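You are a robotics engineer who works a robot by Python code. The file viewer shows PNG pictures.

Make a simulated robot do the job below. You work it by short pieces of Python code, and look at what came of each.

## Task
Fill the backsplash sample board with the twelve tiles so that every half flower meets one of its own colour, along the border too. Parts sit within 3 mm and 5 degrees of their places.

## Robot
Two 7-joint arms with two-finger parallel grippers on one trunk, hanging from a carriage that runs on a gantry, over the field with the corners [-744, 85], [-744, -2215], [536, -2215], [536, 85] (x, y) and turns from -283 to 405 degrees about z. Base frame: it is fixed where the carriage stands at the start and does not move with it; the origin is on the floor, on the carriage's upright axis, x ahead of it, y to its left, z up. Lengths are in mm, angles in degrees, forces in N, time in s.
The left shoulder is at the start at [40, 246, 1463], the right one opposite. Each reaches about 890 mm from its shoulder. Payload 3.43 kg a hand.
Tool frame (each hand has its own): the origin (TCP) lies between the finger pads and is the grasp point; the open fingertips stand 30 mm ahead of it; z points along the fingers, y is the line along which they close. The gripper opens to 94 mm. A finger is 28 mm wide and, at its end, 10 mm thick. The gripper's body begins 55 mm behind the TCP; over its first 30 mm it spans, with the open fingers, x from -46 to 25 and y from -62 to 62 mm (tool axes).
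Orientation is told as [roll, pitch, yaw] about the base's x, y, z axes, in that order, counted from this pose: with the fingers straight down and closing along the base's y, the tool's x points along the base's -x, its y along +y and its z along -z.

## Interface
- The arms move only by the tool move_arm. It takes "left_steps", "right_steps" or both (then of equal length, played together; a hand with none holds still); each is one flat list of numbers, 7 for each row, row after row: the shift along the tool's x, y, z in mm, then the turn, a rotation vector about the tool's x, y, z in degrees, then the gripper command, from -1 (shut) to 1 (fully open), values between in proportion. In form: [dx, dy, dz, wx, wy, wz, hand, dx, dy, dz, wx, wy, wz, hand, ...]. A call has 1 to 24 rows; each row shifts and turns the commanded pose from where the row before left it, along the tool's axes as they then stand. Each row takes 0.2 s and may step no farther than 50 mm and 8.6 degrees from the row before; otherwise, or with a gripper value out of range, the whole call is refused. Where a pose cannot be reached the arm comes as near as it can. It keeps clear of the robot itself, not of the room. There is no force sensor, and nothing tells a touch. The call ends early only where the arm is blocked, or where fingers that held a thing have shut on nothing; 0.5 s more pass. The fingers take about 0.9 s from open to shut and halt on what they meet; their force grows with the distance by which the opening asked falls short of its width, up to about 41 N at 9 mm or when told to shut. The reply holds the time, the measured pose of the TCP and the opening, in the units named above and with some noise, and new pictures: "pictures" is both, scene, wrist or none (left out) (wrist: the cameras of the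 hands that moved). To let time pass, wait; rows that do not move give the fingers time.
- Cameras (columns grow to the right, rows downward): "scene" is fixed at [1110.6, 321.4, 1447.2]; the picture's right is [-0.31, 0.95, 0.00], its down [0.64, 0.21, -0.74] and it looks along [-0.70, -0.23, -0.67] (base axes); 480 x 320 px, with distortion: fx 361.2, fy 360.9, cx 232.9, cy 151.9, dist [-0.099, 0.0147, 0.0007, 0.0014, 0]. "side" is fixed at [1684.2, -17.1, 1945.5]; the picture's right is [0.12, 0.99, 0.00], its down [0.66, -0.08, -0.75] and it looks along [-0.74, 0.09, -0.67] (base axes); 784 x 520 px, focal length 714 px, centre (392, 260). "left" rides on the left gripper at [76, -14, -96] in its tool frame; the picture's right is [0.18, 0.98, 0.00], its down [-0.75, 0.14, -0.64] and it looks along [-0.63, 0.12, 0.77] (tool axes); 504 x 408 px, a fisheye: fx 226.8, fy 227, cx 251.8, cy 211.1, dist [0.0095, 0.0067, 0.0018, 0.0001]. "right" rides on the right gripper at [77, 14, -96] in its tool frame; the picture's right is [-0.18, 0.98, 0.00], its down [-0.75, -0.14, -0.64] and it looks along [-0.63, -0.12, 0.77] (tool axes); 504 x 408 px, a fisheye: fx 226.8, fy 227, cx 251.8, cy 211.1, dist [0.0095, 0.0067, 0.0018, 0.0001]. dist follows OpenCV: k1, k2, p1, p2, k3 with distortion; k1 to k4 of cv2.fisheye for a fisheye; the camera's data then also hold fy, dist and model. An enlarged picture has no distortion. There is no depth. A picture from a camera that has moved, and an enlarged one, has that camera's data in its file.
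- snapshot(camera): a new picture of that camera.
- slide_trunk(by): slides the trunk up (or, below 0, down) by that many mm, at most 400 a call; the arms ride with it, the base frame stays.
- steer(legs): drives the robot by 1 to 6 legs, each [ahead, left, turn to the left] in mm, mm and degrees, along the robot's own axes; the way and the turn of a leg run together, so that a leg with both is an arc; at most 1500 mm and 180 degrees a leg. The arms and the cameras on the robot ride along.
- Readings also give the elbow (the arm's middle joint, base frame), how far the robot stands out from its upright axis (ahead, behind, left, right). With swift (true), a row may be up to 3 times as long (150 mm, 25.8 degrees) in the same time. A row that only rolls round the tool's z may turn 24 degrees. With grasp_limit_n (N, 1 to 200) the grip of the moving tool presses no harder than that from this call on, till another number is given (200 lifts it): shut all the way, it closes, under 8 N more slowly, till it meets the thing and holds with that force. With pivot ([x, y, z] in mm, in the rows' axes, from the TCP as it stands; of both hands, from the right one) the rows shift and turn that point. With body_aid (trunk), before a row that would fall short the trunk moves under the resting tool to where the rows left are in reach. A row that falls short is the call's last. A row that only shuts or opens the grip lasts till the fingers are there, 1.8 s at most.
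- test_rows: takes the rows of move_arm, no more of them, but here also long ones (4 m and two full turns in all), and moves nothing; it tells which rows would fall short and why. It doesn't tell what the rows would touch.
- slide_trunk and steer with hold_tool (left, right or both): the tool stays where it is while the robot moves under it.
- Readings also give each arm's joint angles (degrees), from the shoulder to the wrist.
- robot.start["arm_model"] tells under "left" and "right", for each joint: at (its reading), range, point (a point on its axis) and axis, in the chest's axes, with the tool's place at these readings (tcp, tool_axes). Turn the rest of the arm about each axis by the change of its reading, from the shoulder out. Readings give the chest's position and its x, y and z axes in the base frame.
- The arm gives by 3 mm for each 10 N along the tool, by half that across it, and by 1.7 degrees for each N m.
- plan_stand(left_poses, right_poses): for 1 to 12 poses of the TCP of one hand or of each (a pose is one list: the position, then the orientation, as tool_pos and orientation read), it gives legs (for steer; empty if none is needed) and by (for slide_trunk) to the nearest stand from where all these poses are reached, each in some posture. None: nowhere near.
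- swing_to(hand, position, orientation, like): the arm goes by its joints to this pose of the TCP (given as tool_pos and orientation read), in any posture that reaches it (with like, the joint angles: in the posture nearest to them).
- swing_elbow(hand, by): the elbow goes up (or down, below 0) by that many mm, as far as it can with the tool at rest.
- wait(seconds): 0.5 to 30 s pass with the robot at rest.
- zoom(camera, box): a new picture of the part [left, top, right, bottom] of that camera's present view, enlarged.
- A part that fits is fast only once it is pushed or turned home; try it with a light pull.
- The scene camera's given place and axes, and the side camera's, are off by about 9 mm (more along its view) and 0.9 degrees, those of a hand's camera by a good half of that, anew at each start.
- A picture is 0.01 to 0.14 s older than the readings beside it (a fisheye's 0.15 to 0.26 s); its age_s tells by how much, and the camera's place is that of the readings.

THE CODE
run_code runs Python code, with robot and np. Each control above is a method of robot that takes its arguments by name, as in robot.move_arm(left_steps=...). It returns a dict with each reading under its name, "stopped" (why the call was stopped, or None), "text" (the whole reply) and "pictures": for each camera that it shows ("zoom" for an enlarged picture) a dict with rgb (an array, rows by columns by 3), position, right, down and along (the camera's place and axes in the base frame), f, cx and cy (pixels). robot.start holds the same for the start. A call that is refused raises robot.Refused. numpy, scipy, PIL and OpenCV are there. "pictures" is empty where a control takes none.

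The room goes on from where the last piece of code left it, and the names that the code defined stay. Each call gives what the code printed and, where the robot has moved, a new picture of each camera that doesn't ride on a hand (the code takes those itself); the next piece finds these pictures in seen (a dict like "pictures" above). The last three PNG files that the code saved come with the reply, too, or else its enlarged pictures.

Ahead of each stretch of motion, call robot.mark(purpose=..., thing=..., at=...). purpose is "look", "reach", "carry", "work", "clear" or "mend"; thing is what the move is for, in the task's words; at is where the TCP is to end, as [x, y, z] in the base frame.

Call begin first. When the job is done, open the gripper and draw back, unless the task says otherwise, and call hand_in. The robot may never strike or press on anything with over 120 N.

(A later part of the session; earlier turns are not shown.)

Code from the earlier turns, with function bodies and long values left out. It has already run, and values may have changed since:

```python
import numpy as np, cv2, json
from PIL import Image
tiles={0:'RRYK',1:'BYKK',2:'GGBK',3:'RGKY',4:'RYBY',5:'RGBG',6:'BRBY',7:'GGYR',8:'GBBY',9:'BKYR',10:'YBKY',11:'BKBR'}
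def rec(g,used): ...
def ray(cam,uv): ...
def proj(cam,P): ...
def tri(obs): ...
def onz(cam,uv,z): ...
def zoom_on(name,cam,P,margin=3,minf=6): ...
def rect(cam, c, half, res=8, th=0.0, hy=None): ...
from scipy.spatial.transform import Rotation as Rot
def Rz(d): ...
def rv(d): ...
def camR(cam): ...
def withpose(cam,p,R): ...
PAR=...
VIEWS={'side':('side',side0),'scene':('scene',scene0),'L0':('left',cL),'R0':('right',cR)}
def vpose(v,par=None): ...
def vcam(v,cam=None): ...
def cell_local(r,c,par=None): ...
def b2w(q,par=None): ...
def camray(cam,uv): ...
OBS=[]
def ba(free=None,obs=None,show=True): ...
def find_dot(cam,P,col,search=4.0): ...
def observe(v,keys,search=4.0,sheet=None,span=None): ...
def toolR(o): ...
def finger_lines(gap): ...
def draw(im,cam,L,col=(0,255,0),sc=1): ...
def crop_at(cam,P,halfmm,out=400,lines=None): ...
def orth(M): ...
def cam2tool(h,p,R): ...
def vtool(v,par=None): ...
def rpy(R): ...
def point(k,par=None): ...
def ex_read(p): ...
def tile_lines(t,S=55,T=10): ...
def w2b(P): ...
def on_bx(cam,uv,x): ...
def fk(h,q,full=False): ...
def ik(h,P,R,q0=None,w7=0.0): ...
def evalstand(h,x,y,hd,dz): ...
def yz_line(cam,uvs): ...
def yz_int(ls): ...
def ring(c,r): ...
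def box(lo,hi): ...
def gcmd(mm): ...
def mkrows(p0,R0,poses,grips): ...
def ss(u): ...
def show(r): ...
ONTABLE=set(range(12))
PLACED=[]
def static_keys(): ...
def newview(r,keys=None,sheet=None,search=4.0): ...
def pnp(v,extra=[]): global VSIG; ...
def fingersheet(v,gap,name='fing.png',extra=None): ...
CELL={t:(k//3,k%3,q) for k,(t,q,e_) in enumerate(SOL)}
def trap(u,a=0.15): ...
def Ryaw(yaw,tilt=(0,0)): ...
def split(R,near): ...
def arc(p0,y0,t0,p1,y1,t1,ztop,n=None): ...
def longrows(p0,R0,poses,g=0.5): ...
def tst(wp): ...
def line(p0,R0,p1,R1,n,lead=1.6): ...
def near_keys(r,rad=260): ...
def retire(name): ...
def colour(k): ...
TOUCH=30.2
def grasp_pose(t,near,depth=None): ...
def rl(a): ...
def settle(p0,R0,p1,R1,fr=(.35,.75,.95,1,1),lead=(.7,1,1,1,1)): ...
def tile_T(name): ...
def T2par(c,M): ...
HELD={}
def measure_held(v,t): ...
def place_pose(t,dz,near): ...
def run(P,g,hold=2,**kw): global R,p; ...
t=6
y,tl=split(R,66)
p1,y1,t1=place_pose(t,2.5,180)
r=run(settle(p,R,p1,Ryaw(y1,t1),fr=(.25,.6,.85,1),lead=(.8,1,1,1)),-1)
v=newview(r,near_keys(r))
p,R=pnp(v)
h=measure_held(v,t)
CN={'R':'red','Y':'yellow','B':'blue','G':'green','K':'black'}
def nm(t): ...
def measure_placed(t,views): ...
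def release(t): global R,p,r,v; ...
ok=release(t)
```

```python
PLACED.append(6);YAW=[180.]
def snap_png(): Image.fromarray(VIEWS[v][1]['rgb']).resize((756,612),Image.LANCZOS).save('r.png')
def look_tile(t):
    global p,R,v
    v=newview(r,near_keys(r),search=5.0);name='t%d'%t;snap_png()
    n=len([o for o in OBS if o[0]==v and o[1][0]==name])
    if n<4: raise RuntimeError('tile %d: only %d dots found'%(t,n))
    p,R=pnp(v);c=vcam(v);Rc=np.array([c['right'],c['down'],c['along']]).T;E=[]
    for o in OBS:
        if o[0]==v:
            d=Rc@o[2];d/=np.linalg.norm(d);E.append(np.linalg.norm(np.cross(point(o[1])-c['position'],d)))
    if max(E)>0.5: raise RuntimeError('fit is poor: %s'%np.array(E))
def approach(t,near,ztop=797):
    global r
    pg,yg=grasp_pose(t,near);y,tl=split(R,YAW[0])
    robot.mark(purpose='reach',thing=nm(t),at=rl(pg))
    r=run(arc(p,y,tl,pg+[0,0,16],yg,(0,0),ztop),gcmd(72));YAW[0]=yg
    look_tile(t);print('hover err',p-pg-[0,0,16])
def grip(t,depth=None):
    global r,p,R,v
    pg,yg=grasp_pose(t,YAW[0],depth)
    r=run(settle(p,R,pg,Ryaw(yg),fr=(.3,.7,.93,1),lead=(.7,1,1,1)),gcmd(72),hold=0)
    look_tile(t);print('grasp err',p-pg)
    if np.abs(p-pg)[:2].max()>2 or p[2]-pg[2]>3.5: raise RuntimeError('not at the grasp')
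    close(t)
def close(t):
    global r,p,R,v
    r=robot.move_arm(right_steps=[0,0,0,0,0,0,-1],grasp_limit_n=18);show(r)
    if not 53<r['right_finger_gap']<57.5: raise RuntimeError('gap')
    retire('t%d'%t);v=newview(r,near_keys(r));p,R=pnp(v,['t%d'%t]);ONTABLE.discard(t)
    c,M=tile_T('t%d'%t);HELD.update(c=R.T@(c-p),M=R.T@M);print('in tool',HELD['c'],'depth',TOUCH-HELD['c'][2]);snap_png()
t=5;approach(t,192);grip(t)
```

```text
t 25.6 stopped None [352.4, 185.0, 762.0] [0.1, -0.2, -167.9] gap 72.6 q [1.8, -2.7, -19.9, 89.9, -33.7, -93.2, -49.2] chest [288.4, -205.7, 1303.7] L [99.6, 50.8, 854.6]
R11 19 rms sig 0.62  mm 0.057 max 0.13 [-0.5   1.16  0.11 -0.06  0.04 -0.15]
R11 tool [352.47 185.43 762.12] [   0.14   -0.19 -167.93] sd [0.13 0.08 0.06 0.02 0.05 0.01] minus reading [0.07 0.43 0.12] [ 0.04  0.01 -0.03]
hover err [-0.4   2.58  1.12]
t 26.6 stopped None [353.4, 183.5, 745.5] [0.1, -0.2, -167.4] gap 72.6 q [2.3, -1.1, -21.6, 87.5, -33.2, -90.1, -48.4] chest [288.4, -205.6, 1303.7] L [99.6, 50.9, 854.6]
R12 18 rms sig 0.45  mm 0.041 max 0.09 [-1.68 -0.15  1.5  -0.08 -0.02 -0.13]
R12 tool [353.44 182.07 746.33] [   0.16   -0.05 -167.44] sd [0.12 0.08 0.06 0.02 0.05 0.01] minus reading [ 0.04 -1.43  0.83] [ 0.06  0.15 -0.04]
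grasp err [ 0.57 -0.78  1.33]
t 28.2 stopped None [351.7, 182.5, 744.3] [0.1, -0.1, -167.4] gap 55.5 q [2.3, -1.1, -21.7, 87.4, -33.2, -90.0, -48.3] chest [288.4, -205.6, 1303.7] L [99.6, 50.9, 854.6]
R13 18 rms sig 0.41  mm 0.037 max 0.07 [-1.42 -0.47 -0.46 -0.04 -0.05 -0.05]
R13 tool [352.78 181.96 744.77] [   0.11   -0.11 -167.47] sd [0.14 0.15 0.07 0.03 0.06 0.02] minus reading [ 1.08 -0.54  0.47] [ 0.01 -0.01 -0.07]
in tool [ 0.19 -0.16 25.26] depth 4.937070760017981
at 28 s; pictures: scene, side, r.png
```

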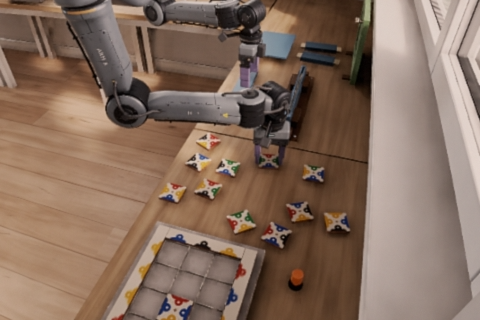

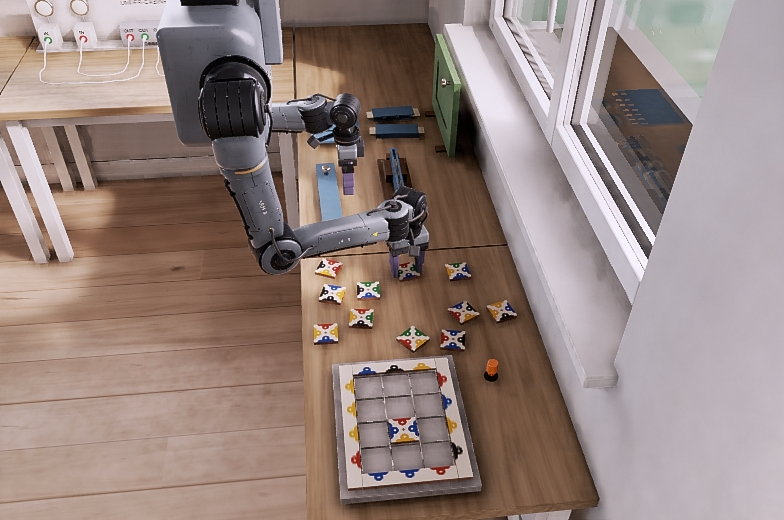

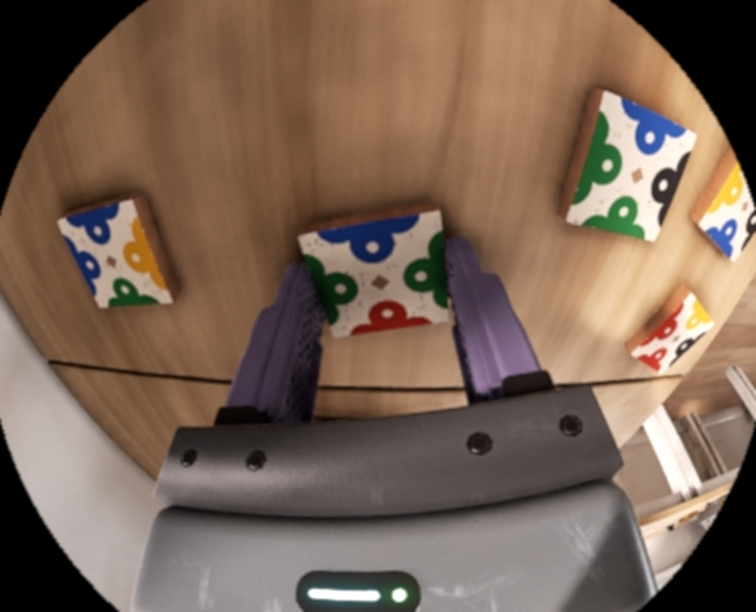

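```python
def look_board(t):
    global p,R,v
    v=newview(r,near_keys(r),search=5.0);snap_png()
    if len([o for o in OBS if o[0]==v and o[1][0][0] in 'bp'])<4: raise RuntimeError('too few board dots')
    p,R=pnp(v);old=HELD['c'].copy();h=measure_held(v,t)
    if h is None or np.linalg.norm(HELD['c']-old)>1.0: raise RuntimeError('tile shifted in the hand')
    d=w2b(h[0])-cell_local(*CELL[t][:2]);q=T2par(*h);dy=(q[2]-PAR['board'][2]+90*CELL[t][2]+180)%360-180
    print('tile vs cell',d,'yaw %.2f'%dy,'tilt',q[4:]);return d,dy
def carry(t,near,ztop=799):
    global r
    y,tl=split(R,YAW[0]);p1,y1,t1=place_pose(t,16,near);assert abs(y1-near)<5,y1
    robot.mark(purpose='carry',thing=nm(t),at=rl(place_pose(t,3,near)[0]))
    r=run(arc(p,y,tl,p1,y1,t1,ztop),-1);YAW[0]=y1
    return look_board(t)
def free_sides(t):
    r_,c_,q=CELL[t];along_y=abs(np.cos(np.radians(YAW[0])))>.7
    nb=[(r_,c_-1),(r_,c_+1)] if along_y else [(r_-1,c_),(r_+1,c_)]
    return all(0<=a<4 and 0<=b<3 and (a,b) not in [CELL[k][:2] for k in PLACED] for a,b in nb)
def lower(t,dz=None):
    global r
    depth=TOUCH-HELD['c'][2]
    if dz is None: dz=max(2.5,depth-3.2) if free_sides(t) else depth+1.0
    p1,y1,t1=place_pose(t,dz,YAW[0]);print('dz',dz)
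    r=run(settle(p,R,p1,Ryaw(y1,t1),fr=(.25,.6,.88,1),lead=(.8,1,1,1)),-1,hold=1)
    d,dy=look_board(t)
    if np.abs(d[:2]).max()>0.9 or abs(dy)>0.9: raise RuntimeError('off centre')
def finish(t):
    if not release(t): raise RuntimeError('not seated')
    PLACED.append(t)
carry(5,0);lower(5);finish(5)
```

```text
t 33.8 stopped None [792.6, 113.1, 782.9] [0.3, -0.2, 0.1] gap 55.5 q [-2.9, 2.5, 32.3, 97.4, 31.4, -97.0, 25.8] chest [288.3, -205.7, 1303.7] L [99.5, 50.9, 854.6]
R14 10 rms sig 0.54  mm 0.049 max 0.10 [-0.01  0.8   0.15 -0.01  0.01 -0.13]
R14 tool [792.62 113.19 783.6 ] [ 0.25 -0.08 -0.02] sd [0.14 0.15 0.09 0.04 0.05 0.02] minus reading [0.02 0.09 0.7 ] [-0.05  0.12 -0.12]
held [ 792.5   113.08 -179.94  758.19    0.11   -0.04] sd [0.28 0.06 0.2  0.42 0.46 0.47] res [0.35 0.27 0.39 0.31] in tool [ 0.16 -0.22 25.4 ] moved [-0.03 -0.06  0.14]
tile vs cell [ 0.91  1.06 15.63] yaw -0.02 tilt [ 0.11 -0.04]
dz 2.5
t 34.9 stopped None [791.0, 111.9, 771.3] [0.3, -0.2, 0.2] gap 55.5 q [-2.4, 1.4, 33.2, 95.6, 31.1, -94.8, 25.0] chest [288.3, -205.6, 1303.7] L [99.4, 50.9, 854.6]
R15 11 rms sig 0.67  mm 0.061 max 0.16 [-0.24  0.39  1.61 -0.01 -0.06 -0.11]
R15 tool [791.63 112.16 772.47] [ 0.22 -0.08  0.15] sd [0.12 0.13 0.08 0.04 0.05 0.02] minus reading [0.63 0.26 1.17] [-0.08  0.12 -0.05]
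held [ 791.52  112.05 -179.78  747.07    0.07   -0.06] sd [0.28 0.06 0.2  0.42 0.46 0.47] res [0.4  0.3  0.44 0.35] in tool [ 0.16 -0.21 25.39] moved [-0.    0.01 -0.01]
tile vs cell [-0.08  0.03  4.51] yaw 0.14 tilt [ 0.07 -0.06]
t 35.9 stopped None [791.0, 111.9, 771.4] [0.3, -0.2, 0.2] gap 72.2 q [-2.4, 1.4, 33.2, 95.6, 31.1, -94.8, 25.0] chest [288.4, -205.6, 1303.7] L [99.6, 50.9, 854.6]
R16 11 rms sig 0.71  mm 0.065 max 0.18 [-0.31  0.37  0.08  0.01 -0.06 -0.11]
R16 tool [791.55 112.19 770.92] [ 0.26 -0.08  0.14] sd [0.12 0.13 0.08 0.04 0.05 0.02] minus reading [ 0.55  0.29 -0.48] [-0.04  0.12 -0.06]
placed 5 (1, 1) [4, 4] off [-0.24  0.07  0.05] yaw 0.23 tilt [ 0.01 -0.04] maxres 0.5
at 36 s; pictures: scene, side, held.png, r.png
```

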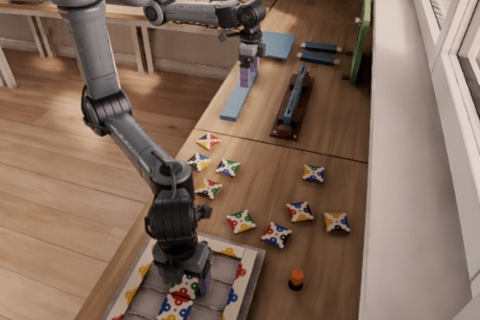

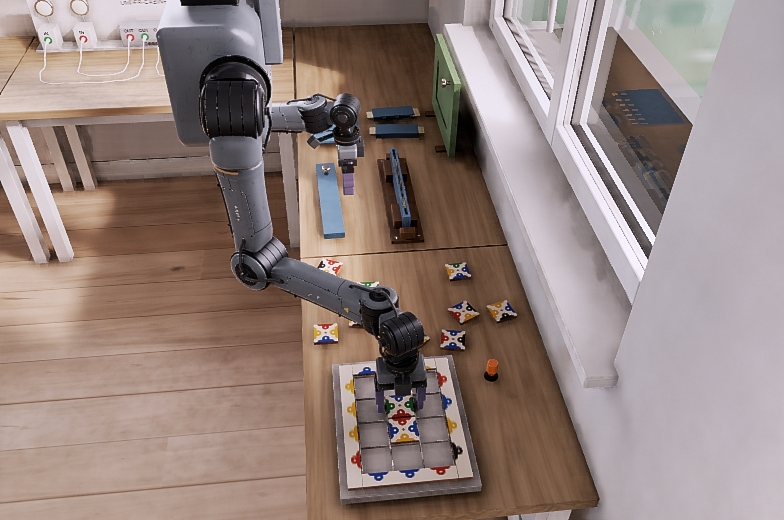

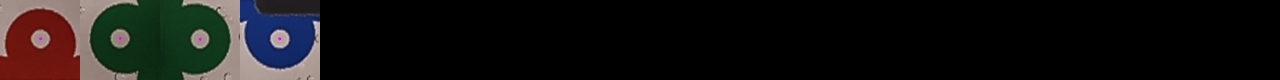

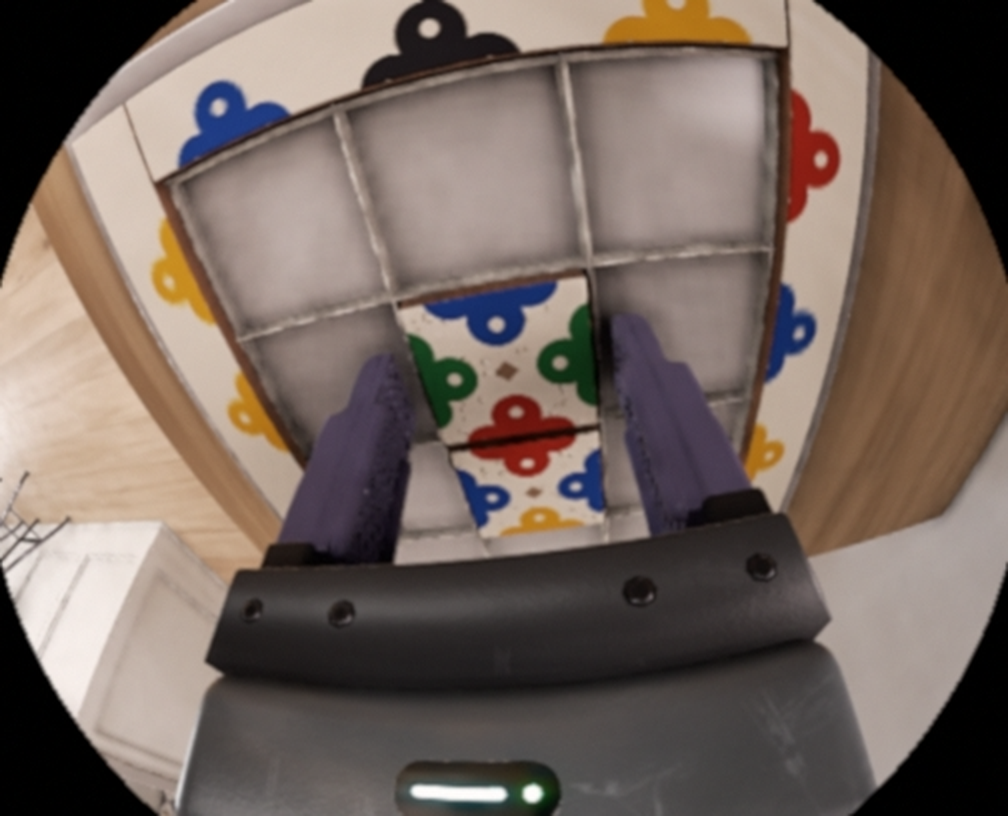

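```python
def pretest(t,npick,nplace,z1=797,z2=799):
    pg,yg=grasp_pose(t,npick);y,tl=split(R,YAW[0])
    A=arc(p,y,tl,pg+[0,0,16],yg,(0,0),z1)
    yp=yg+(PAR['board'][2]-90*CELL[t][2]-PAR['t%d'%t][2]);yp=nplace+(yp-nplace+180)%360-180
    assert abs(yp-nplace)<5
    pp=b2w(cell_local(*CELL[t][:2]))+[0,0,41];B=arc(pg,yg,(0,0),pp,yp,(0,0),z2)
    sub=lambda X:[X[i] for i in sorted(set(np.round(np.linspace(1,len(X)-1,11)).astype(int)))]
    P=sub(A)+[(pg,Ryaw(yg))]+sub(B)+[(pp-[0,0,13],Ryaw(yp))]
    tx=robot.test_rows(right_steps=longrows(p,R,P))['text'];print(t,round(yg),round(yp),tx[:170]);return tx=='every row is in reach'
for a in((1,163,0),(9,207,0),(9,117,-90),(9,27,180),(8,94,90),(8,4,0),(7,129,0),(7,39,-90),(2,-2,90),(2,88,180),(3,81,0),(3,171,90),(4,179,0),(4,89,-90),(11,77,90),(11,-13,0),(0,155,0),(0,65,-90)): pretest(*a)
```

```text
1 163 0 every row is in reach
9 207 0 every row is in reach
9 117 -90 every row is in reach
9 27 180 every row is in reach
8 94 90 every row is in reach
8 4 0 every row is in reach
7 129 0 every row is in reach
7 39 -90 every row is in reach
2 -2 90 every row is in reach
2 88 180 every row is in reach
3 81 0 every row is in reach
3 171 90 every row is in reach
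4 179 0 every row is in reach
4 89 -90 every row is in reach
11 77 90 every row is in reach
11 -13 0 every row is in reach
0 155 0 every row is in reach
0 65 -90 every row is in reach
at 36 s; pictures: scene, side
```

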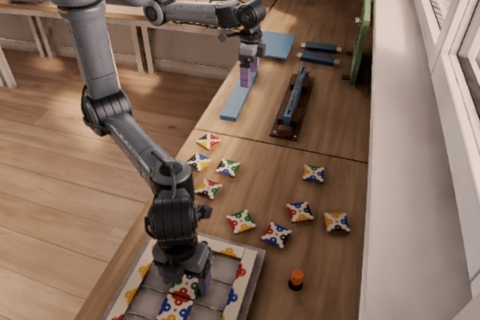

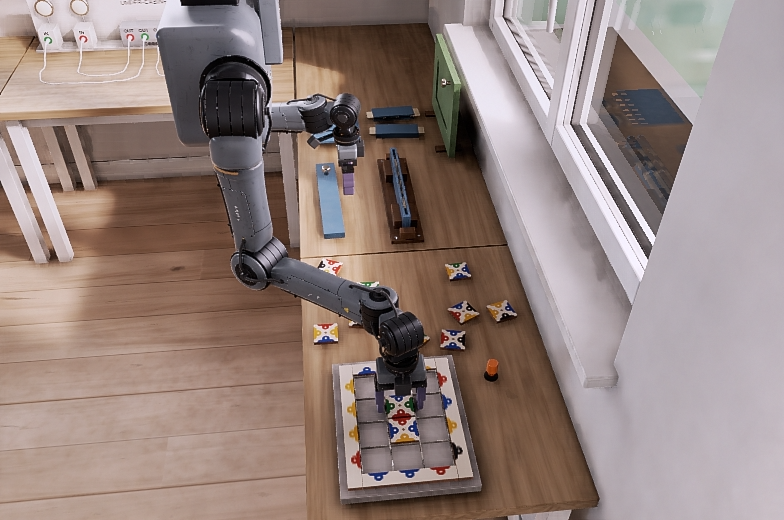

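```python
def lower(t,dz=None):
    global r
    depth=TOUCH-HELD['c'][2]
    if dz is None: dz=max(2.3,depth-3.2) if free_sides(t) else depth+1.0
    p1,y1,t1=place_pose(t,dz,YAW[0]);print('dz',dz)
    r=run(settle(p,R,p1,Ryaw(y1,t1),fr=(.3,.7,.93,1),lead=(.85,1,1,1)),-1,hold=1)
    d,dy=look_board(t)
    if np.abs(d[:2]).max()>0.9 or abs(dy)>0.9: raise RuntimeError('off centre')
t=9;approach(t,27);grip(t);carry(t,180);lower(t);finish(t)
```

```text
t 39.4 stopped None [511.1, 301.3, 760.6] [-0.3, 0.1, 26.8] gap 72.2 q [15.0, -2.1, -7.5, 74.4, 26.7, -90.0, 43.5] chest [288.3, -205.6, 1303.7] L [99.5, 51.0, 854.6]
R17 12 rms sig 0.43  mm 0.039 max 0.09 [-1.29  0.38 -0.63 -0.07 -0.06 -0.12]
R17 tool [512.42 301.06 760.02] [-0.43  0.19 26.8 ] sd [0.16 0.15 0.16 0.04 0.07 0.02] minus reading [ 1.32 -0.24 -0.58] [-0.13  0.09  0.  ]
hover err [ 0.03  0.02 -0.98]
t 40.4 stopped None [511.7, 300.6, 745.8] [0.2, 0.1, 26.8] gap 72.2 q [14.9, -3.1, -5.9, 72.2, 26.0, -86.9, 43.0] chest [288.4, -205.7, 1303.7] L [99.6, 50.9, 854.6]
R18 12 rms sig 0.53  mm 0.049 max 0.10 [-1.59 -0.45  1.86 -0.02  0.02  0.01]
R18 tool [512.16 301.22 747.13] [ 0.15  0.14 26.79] sd [0.14 0.14 0.15 0.04 0.07 0.02] minus reading [0.46 0.62 1.33] [-0.05  0.04 -0.01]
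grasp err [-0.22  0.17  2.13]
t 42.0 stopped None [511.6, 300.6, 745.6] [0.1, 0.1, 27.3] gap 55.3 q [14.9, -3.1, -5.9, 72.2, 25.8, -86.9, 42.8] chest [288.4, -205.6, 1303.7] L [99.6, 50.9, 854.6]
R19 11 rms sig 0.28  mm 0.025 max 0.04 [-1.68  0.52 -0.38  0.01 -0.06 -0.12]
R19 tool [512.13 301.08 745.71] [ 0.16  0.12 27.22] sd [0.22 0.44 0.21 0.1  0.11 0.06] minus reading [0.53 0.48 0.11] [ 0.06  0.02 -0.08]
in tool [-0.2  -0.21 26.21] depth 3.992657866642361
t 47.7 stopped None [913.1, 111.3, 785.6] [-0.3, -0.1, 179.9] gap 55.5 q [10.9, 13.7, 61.7, 75.3, -52.2, -93.7, -101.0] chest [288.3, -205.7, 1303.7] L [99.5, 50.9, 854.6]
R20 13 rms sig 0.71  mm 0.065 max 0.13 [-1.42  0.74  0.67 -0.02 -0.01 -0.02]
R20 tool [912.67 110.84 785.15] [ -0.23  -0.02 179.91] sd [0.11 0.18 0.12 0.05 0.04 0.03] minus reading [-0.43 -0.46 -0.45] [0.07 0.08 0.01]
held [912.35 111.07 179.81 758.94   0.31   0.07] sd [0.29 0.07 0.2  0.43 0.46 0.47] res [0.35 0.43 0.3  0.39] in tool [-0.31 -0.13 26.2 ] moved [-0.11  0.08 -0.  ]
tile vs cell [ 0.65 -1.11 16.39] yaw -0.27 tilt [0.31 0.07]
dz 2.3
t 48.8 stopped None [911.2, 113.7, 771.7] [0.2, 0.0, -179.6] gap 55.5 q [9.3, 15.1, 58.7, 72.7, -50.8, -90.6, -100.1] chest [288.3, -205.6, 1303.7] L [99.5, 50.9, 854.6]
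R21 11 rms sig 0.58  mm 0.052 max 0.08 [ 0.23 -0.12  0.54 -0.01  0.15 -0.06]
R21 tool [911.73 112.67 772.01] [   0.25    0.05 -179.63] sd [0.12 0.17 0.12 0.05 0.05 0.03] minus reading [ 0.53 -1.03  0.31] [ 0.05  0.05 -0.03]
held [ 911.41  112.71 -179.73  745.69   -0.12   -0.02] sd [0.29 0.06 0.2  0.43 0.46 0.47] res [0.35 0.43 0.3  0.38] in tool [-0.35 -0.16 26.32] moved [-0.04 -0.03  0.12]
tile vs cell [-0.3   0.52  3.13] yaw 0.19 tilt [-0.12 -0.02]
t 50.0 stopped None [911.3, 113.6, 771.7] [0.2, 0.0, -179.6] gap 72.5 q [9.3, 15.1, 58.7, 72.7, -50.8, -90.6, -100.1] chest [288.3, -205.6, 1303.7] L [99.5, 50.9, 854.6]
R22 11 rms sig 1.25  mm 0.115 max 0.32 [ 0.35 -0.28 -0.36  0.01  0.2  -0.05]
R22 tool [911.79 112.53 771.17] [   0.23    0.02 -179.62] sd [0.13 0.17 0.13 0.05 0.06 0.03] minus reading [ 0.49 -1.07 -0.53] [ 0.03  0.02 -0.02]
placed 9 (3, 1) [4, 3] off [-0.41  0.31  0.09] yaw 0.29 tilt [-0.15  0.25] maxres 0.7
at 50 s; pictures: scene, side, held.png, r.png
```

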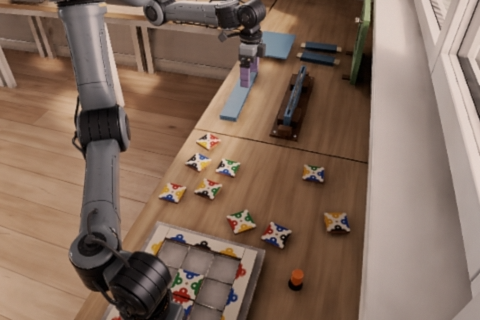

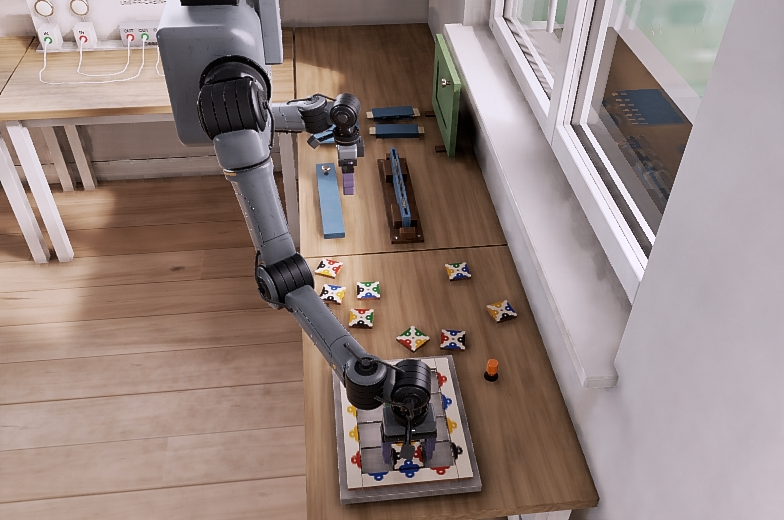

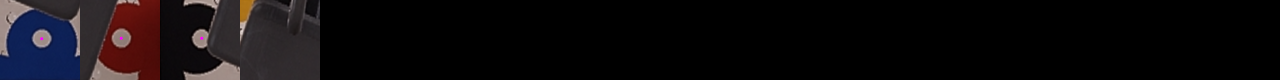

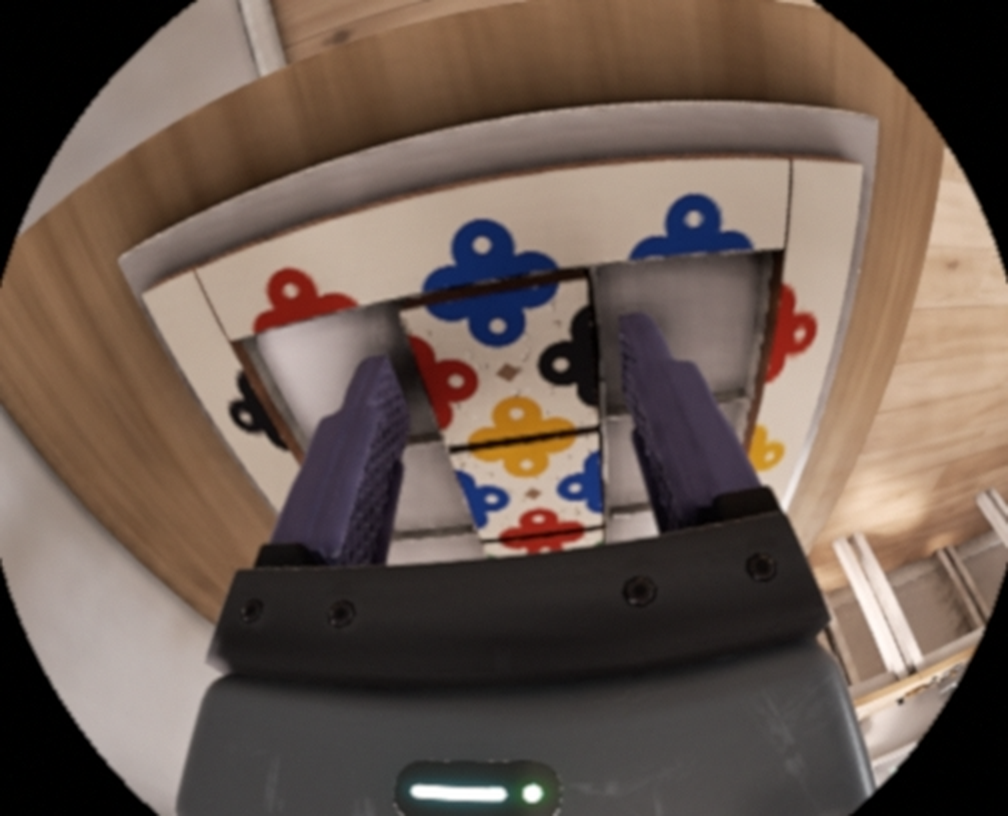

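```python
t=1
assert pretest(t,163,0)
approach(t,163);grip(t);carry(t,0);lower(t);finish(t)
```

```text
1 163 0 every row is in reach
t 55.6 stopped None [417.8, -10.4, 759.6] [-0.3, 0.1, 162.6] gap 72.5 q [-27.1, 20.2, -33.9, 119.9, 2.9, -86.6, -37.3] chest [288.4, -205.6, 1303.5] L [99.6, 51.0, 854.6]
R23 13 rms sig 0.89  mm 0.082 max 0.23 [-1.04 -0.28 -0.49 -0.05 -0.01 -0.  ]
R23 tool [417.66 -10.99 759.88] [ -0.14   0.2  162.52] sd [0.14 0.25 0.17 0.1  0.05 0.03] minus reading [-0.14 -0.59  0.28] [ 0.16  0.1  -0.08]
hover err [-0.51  0.33 -1.12]
t 56.6 stopped None [418.0, -10.4, 744.7] [-0.2, 0.1, 163.1] gap 72.5 q [-26.9, 19.8, -33.8, 117.3, 2.5, -84.4, -37.7] chest [288.3, -205.6, 1303.5] L [99.5, 50.9, 854.6]
R24 12 rms sig 0.45  mm 0.040 max 0.09 [-0.84 -0.55  1.71 -0.08  0.06 -0.02]
R24 tool [417.71 -11.19 747.29] [ -0.14   0.19 163.04] sd [0.14 0.22 0.16 0.09 0.05 0.03] minus reading [-0.29 -0.79  2.59] [ 0.06  0.09 -0.06]
grasp err [-0.45  0.14  2.29]
t 58.2 stopped None [418.0, -10.3, 744.7] [-0.2, 0.1, 163.1] gap 55.6 q [-26.9, 19.7, -33.7, 117.3, 2.5, -84.4, -37.8] chest [288.4, -205.6, 1303.5] L [99.6, 51.0, 854.6]
R25 11 rms sig 0.43  mm 0.038 max 0.07 [-0.98 -0.74 -0.58 -0.03  0.03 -0.05]
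R25 tool [417.7  -11.17 744.93] [ -0.18   0.18 163.01] sd [0.39 0.23 0.28 0.09 0.11 0.08] minus reading [-0.3  -0.87  0.23] [ 0.02  0.08 -0.09]
in tool [ 0.21 -0.25 25.42] depth 4.775321660813887
t 63.9 stopped None [731.6, 111.6, 783.4] [0.2, 0.3, 0.2] gap 55.1 q [-7.7, 5.1, 17.2, 101.3, 54.1, -99.1, 18.9] chest [288.3, -205.7, 1303.4] L [99.5, 50.9, 854.6]
R26 13 rms sig 0.94  mm 0.089 max 0.20 [-0.75 -0.22 -0.04  0.04 -0.22  0.  ]
R26 tool [731.92 111.98 782.54] [0.11 0.22 0.15] sd [0.11 0.18 0.12 0.05 0.05 0.03] minus reading [ 0.32  0.38 -0.86] [-0.09 -0.08 -0.05]
held [ 731.66  111.82 -179.83  757.08    0.24    0.01] sd [0.28 0.06 0.2  0.42 0.46 0.47] res [0.37 0.28 0.4  0.32] in tool [ 0.16 -0.21 25.47] moved [-0.06  0.04  0.04]
tile vs cell [ 0.13 -0.12 14.52] yaw 0.09 tilt [0.24 0.01]
dz 2.3
t 65.1 stopped None [732.0, 111.9, 770.7] [-0.1, -0.1, 0.0] gap 55.1 q [-6.8, 3.4, 18.4, 99.2, 53.9, -96.5, 17.8] chest [288.2, -205.7, 1303.4] L [99.3, 50.8, 854.6]
R27 11 rms sig 0.59  mm 0.054 max 0.11 [ 0.8   1.92 -0.04 -0.18 -0.21 -0.18]
R27 tool [732.28 112.77 770.76] [-0.22 -0.33 -0.29] sd [0.12 0.16 0.12 0.05 0.05 0.03] minus reading [0.28 0.87 0.06] [-0.12 -0.23 -0.29]
held [732.32 112.45 179.73 745.23  -0.11  -0.6 ] sd [0.29 0.07 0.2  0.42 0.46 0.47] res [0.4  0.3  0.44 0.35] in tool [ 0.11 -0.22 25.53] moved [-0.05 -0.01  0.07]
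tile vs cell [0.78 0.51 2.67] yaw -0.35 tilt [-0.11 -0.6 ]
t 65.8 stopped None [733.1, 111.9, 770.8] [-0.1, -0.1, 0.0] gap 72.3 q [-6.7, 3.4, 18.5, 99.1, 53.9, -96.5, 17.7] chest [288.3, -205.6, 1303.4] L [99.5, 50.9, 854.6]
R28 11 rms sig 0.51  mm 0.046 max 0.09 [ 0.09  0.86 -0.62  0.02 -0.19 -0.01]
R28 tool [732.78 112.47 770.17] [-0.08 -0.13 -0.11] sd [0.12 0.16 0.12 0.05 0.05 0.03] minus reading [-0.32  0.57 -0.63] [ 0.02 -0.03 -0.11]
placed 1 (0, 1) [4, 4] off [0.57 0.22 0.07] yaw 0.01 tilt [-0.01 -0.11] maxres 0.8
at 66 s; pictures: scene, side, held.png, r.png
```

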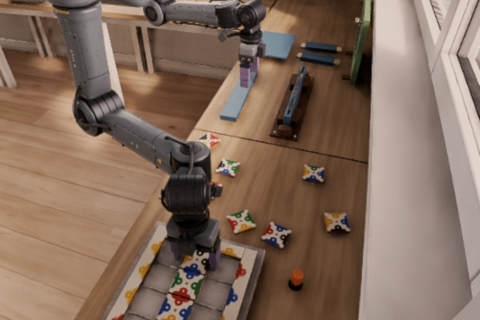

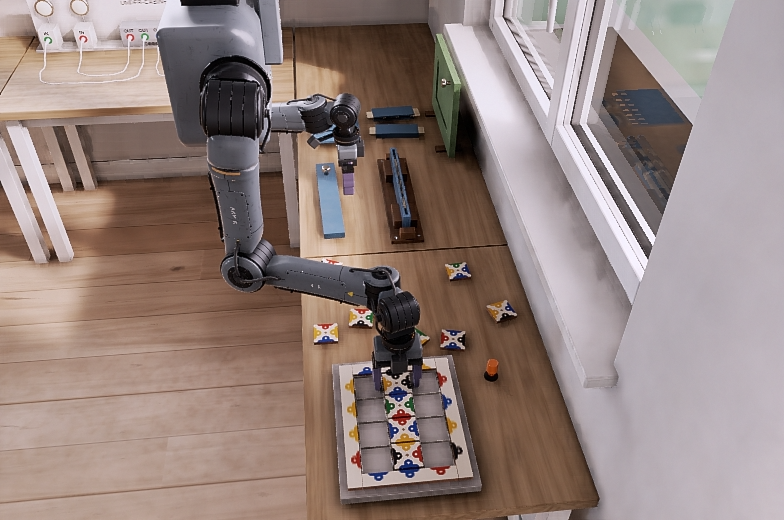

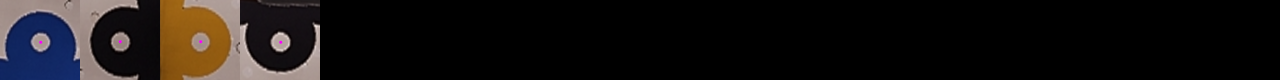

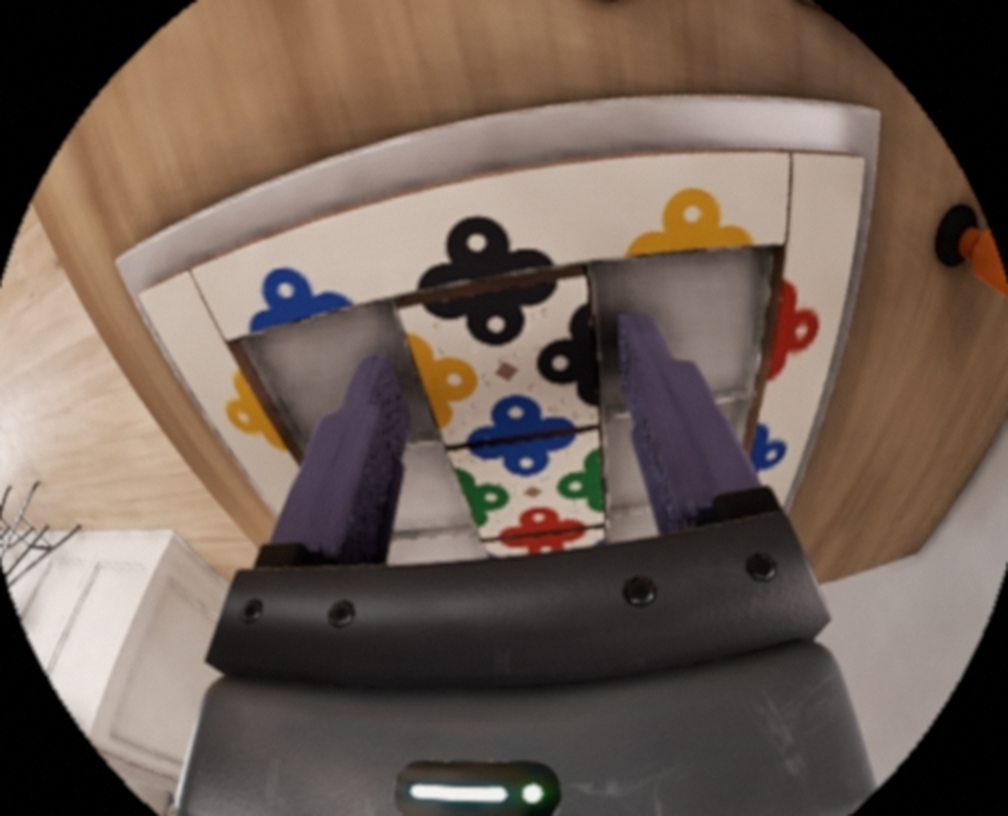

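```python
AL=16.
def Rlean(yaw,al): return Ryaw(yaw)@rv([0,-al,0])
def tipdown(R): return max(-(R@np.array([sx*14,0,TOUCH]))[2] for sx in(-1,1))
def grasp10(depth=6.5):
    q=PAR['t10'];yaw=q[2]+90;Rg=Rlean(yaw,AL);f=Rz(yaw)[:,0]
    return np.array([q[0],q[1],PAR['geo'][0]-depth+tipdown(Rg)])-f*2.5,yaw,Rg
def sill_gap(P):
    out=[]
    for a,Q in P:
        w=a-190*Q[:,2];dz=max(950-w[2],w[2]-981,0);out.append(np.hypot(416-w[1],dz)-47)
    return np.round(out)
def relean(P,near0,fal):
    out=[];y=near0
    for i,(a,Q) in enumerate(P):
        y,_=split(Q,y);out.append((a,Rlean(y,fal((i+1)/len(P)))))
    return out
pg,yg,Rg=grasp10();print(pg,yg,Rg[:,2])
y,tl=split(R,YAW[0])
A10=relean(arc(p,y,tl,pg+[0,0,17],yg,(0,0),797,n=20),y,lambda u:AL*ss((u-.05)/.7))
print(sill_gap(A10+[(pg,Rg)]))
print(robot.test_rows(right_steps=mkrows(p,R,A10+[(pg,Rg)],gcmd(72)))['text'])
def carry10(p0,y0,p1,y1):
    B=relean(arc(p0,y0,(0,0),p1,y1,(0,0),808),y0,lambda u:AL);n=len(B)
    return [(a+np.array([-0.55,-0.83,0])*35*np.sin(np.pi*min(1,(i+1)/(n-2)))**2,Q) for i,(a,Q) in enumerate(B)]
pp=b2w(cell_local(2,2))+[0,2.5,42];B10=carry10(pg,yg,pp,-89.9);print(sill_gap(B10))
print(np.round([np.linalg.norm(a[:2]-[707,328]) for a,Q in B10]))
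print(robot.test_rows(right_steps=longrows(p,R,A10[3::4]+[(pg,Rg)]+B10[1::2]+[(pp-[0,0,13],B10[-1][1])]))['text'])
```

```text
[518.76 391.81 745.89] 105.57600401709522 [-0.07  0.27 -0.96]
[257. 256. 252. 245. 236. 223. 209. 191. 174. 157. 140. 123. 104.  85.  68.  53.  41.  33.  28.  28.  31.]
every row is in reach
[ 29.  32.  37.  44.  52.  61.  71.  81.  92. 102. 111. 118. 124. 128. 132. 136. 139. 140. 141. 141. 141. 142. 142. 142.]
[199. 199. 196. 191. 182. 171. 157. 140. 122. 105.  92.  84.  84.  92. 106. 124. 144. 162. 177. 190. 200. 207. 210. 211.]
every row is in reach
at 66 s; pictures: scene, side
```

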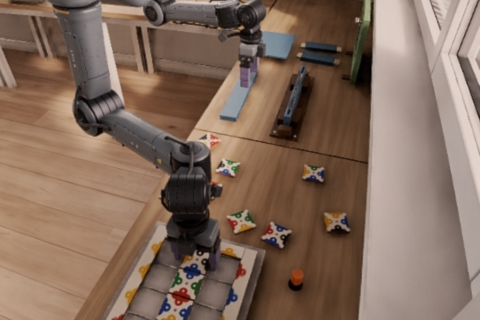

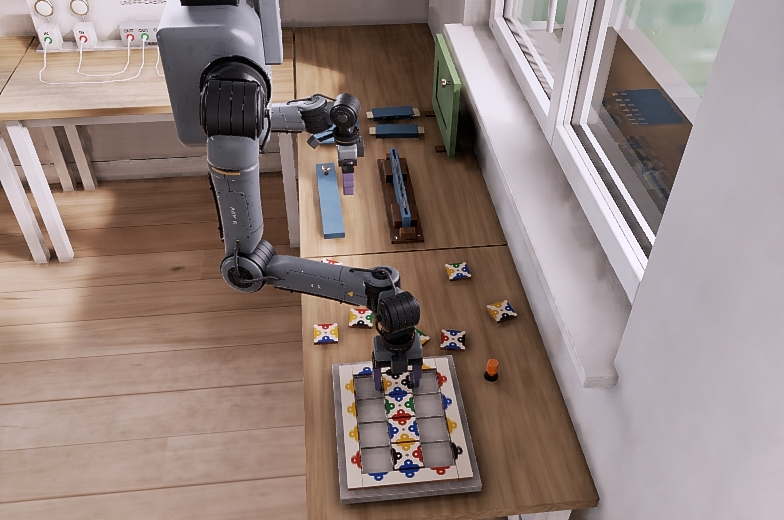

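```python
t=10
robot.mark(purpose='reach',thing=nm(t),at=rl(pg))
r=run(A10,gcmd(72),hold=3);YAW[0]=yg
look_tile(t);print('hover err',p-pg-[0,0,17],np.degrees(Rot.from_matrix(R@Rg.T).as_rotvec()))
fingersheet(v,73.2,extra=tile_lines(10,56,9))
```

```text
t 70.5 stopped None [517.6, 391.1, 763.6] [0.1, -15.8, 105.1] gap 72.3 q [21.6, -5.2, 5.1, 65.3, 4.4, -71.4, -23.9] chest [289.3, -206.1, 1302.1] L [99.7, 50.9, 854.6]
R29 7 rms sig 0.36  mm 0.032 max 0.05 [ 0.02  0.46  0.04 -0.02  0.05 -0.07]
R29 tool [516.9  391.4  762.84] [  0.19 -15.78 105.16] sd [0.36 0.42 0.41 0.18 0.13 0.08] minus reading [-0.7   0.3  -0.76] [0.09 0.02 0.06]
hover err [-1.86 -0.41 -0.05] [-0.26  0.12 -0.36]
at 71 s; pictures: scene, side, r.png, fing.png
```

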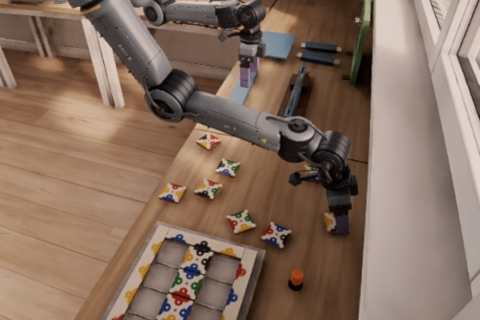

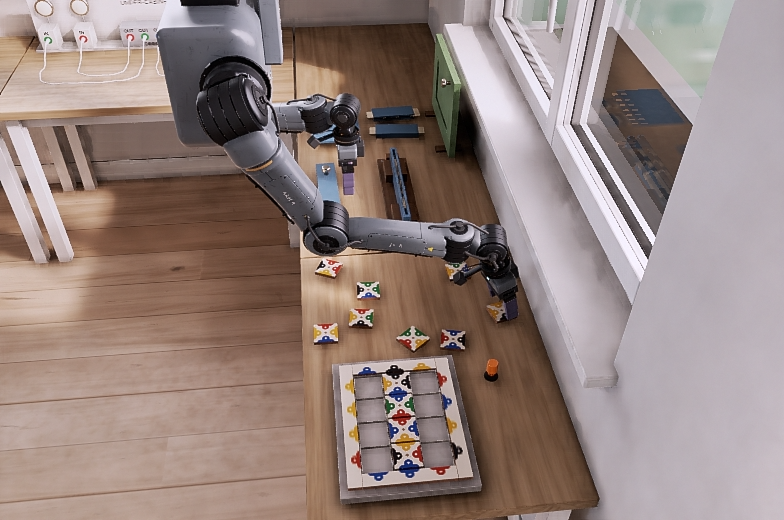

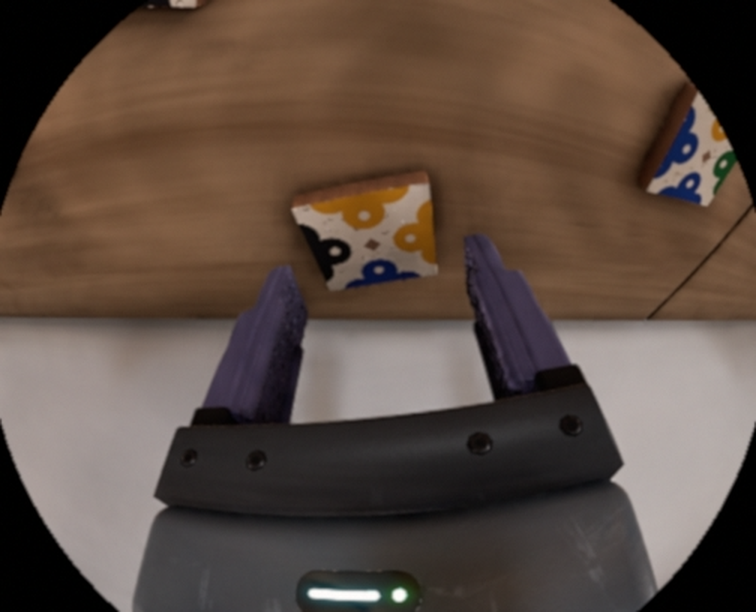

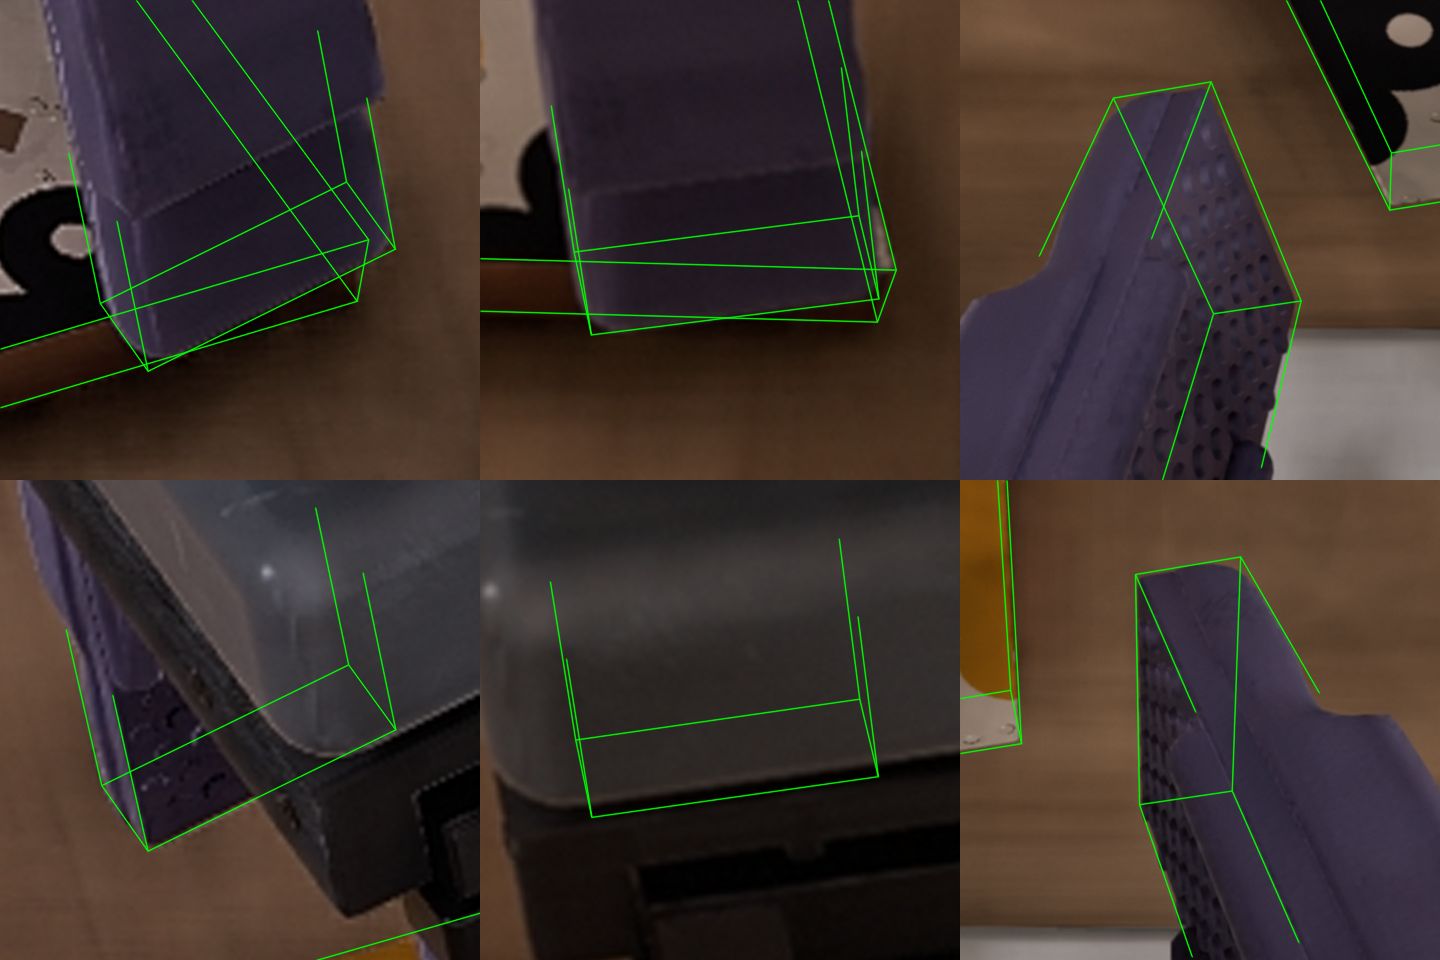

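```python
pg,yg,Rg=grasp10(6.8)
r=run(settle(p,R,pg,Rg,fr=(.3,.7,.93,1),lead=(.7,1,1,1)),gcmd(72),hold=0)
look_tile(t);print('grasp err',p-pg)
assert np.abs(p-pg)[:2].max()<2 and p[2]-pg[2]<3.5
close(t);print('corner depth',PAR['geo'][0]-(p[2]-tipdown(R)))
fingersheet(v,r['right_finger_gap']+1.2,extra=tile_lines(10,56,9))
```

```text
t 71.6 stopped None [519.7, 392.0, 744.6] [0.1, -16.3, 105.7] gap 72.3 q [22.1, -5.2, 6.3, 61.6, 3.2, -67.9, -24.4] chest [289.2, -206.1, 1302.1] L [99.5, 50.9, 854.6]
R30 6 rms sig 0.32  mm 0.028 max 0.04 [-0.77 -0.09  0.39 -0.01 -0.01 -0.01]
R30 tool [519.48 391.85 746.49] [  0.22 -16.29 105.62] sd [0.34 0.38 0.4  0.17 0.13 0.1 ] minus reading [-0.22 -0.15  1.89] [ 0.12  0.01 -0.08]
grasp err [0.72 0.04 0.9 ]
t 73.2 stopped None [519.9, 392.1, 744.7] [0.1, -16.4, 105.7] gap 54.9 q [22.1, -5.1, 6.4, 61.6, 3.1, -67.9, -24.4] chest [289.3, -206.1, 1302.1] L [99.6, 50.9, 854.6]
R31 6 rms sig 0.23  mm 0.020 max 0.03 [-0.33 -0.06 -0.66 -0.05 -0.04 -0.04]
R31 tool [520.2  391.96 745.61] [  0.21 -16.27 105.58] sd [1.04 0.78 0.57 0.22 0.15 0.25] minus reading [ 0.3  -0.14  0.91] [ 0.11  0.13 -0.12]
in tool [ 4.62 -0.2  25.85] depth 4.349939213558809
corner depth 6.803578084552214
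at 73 s; pictures: scene, side, r.png, fing.png
```

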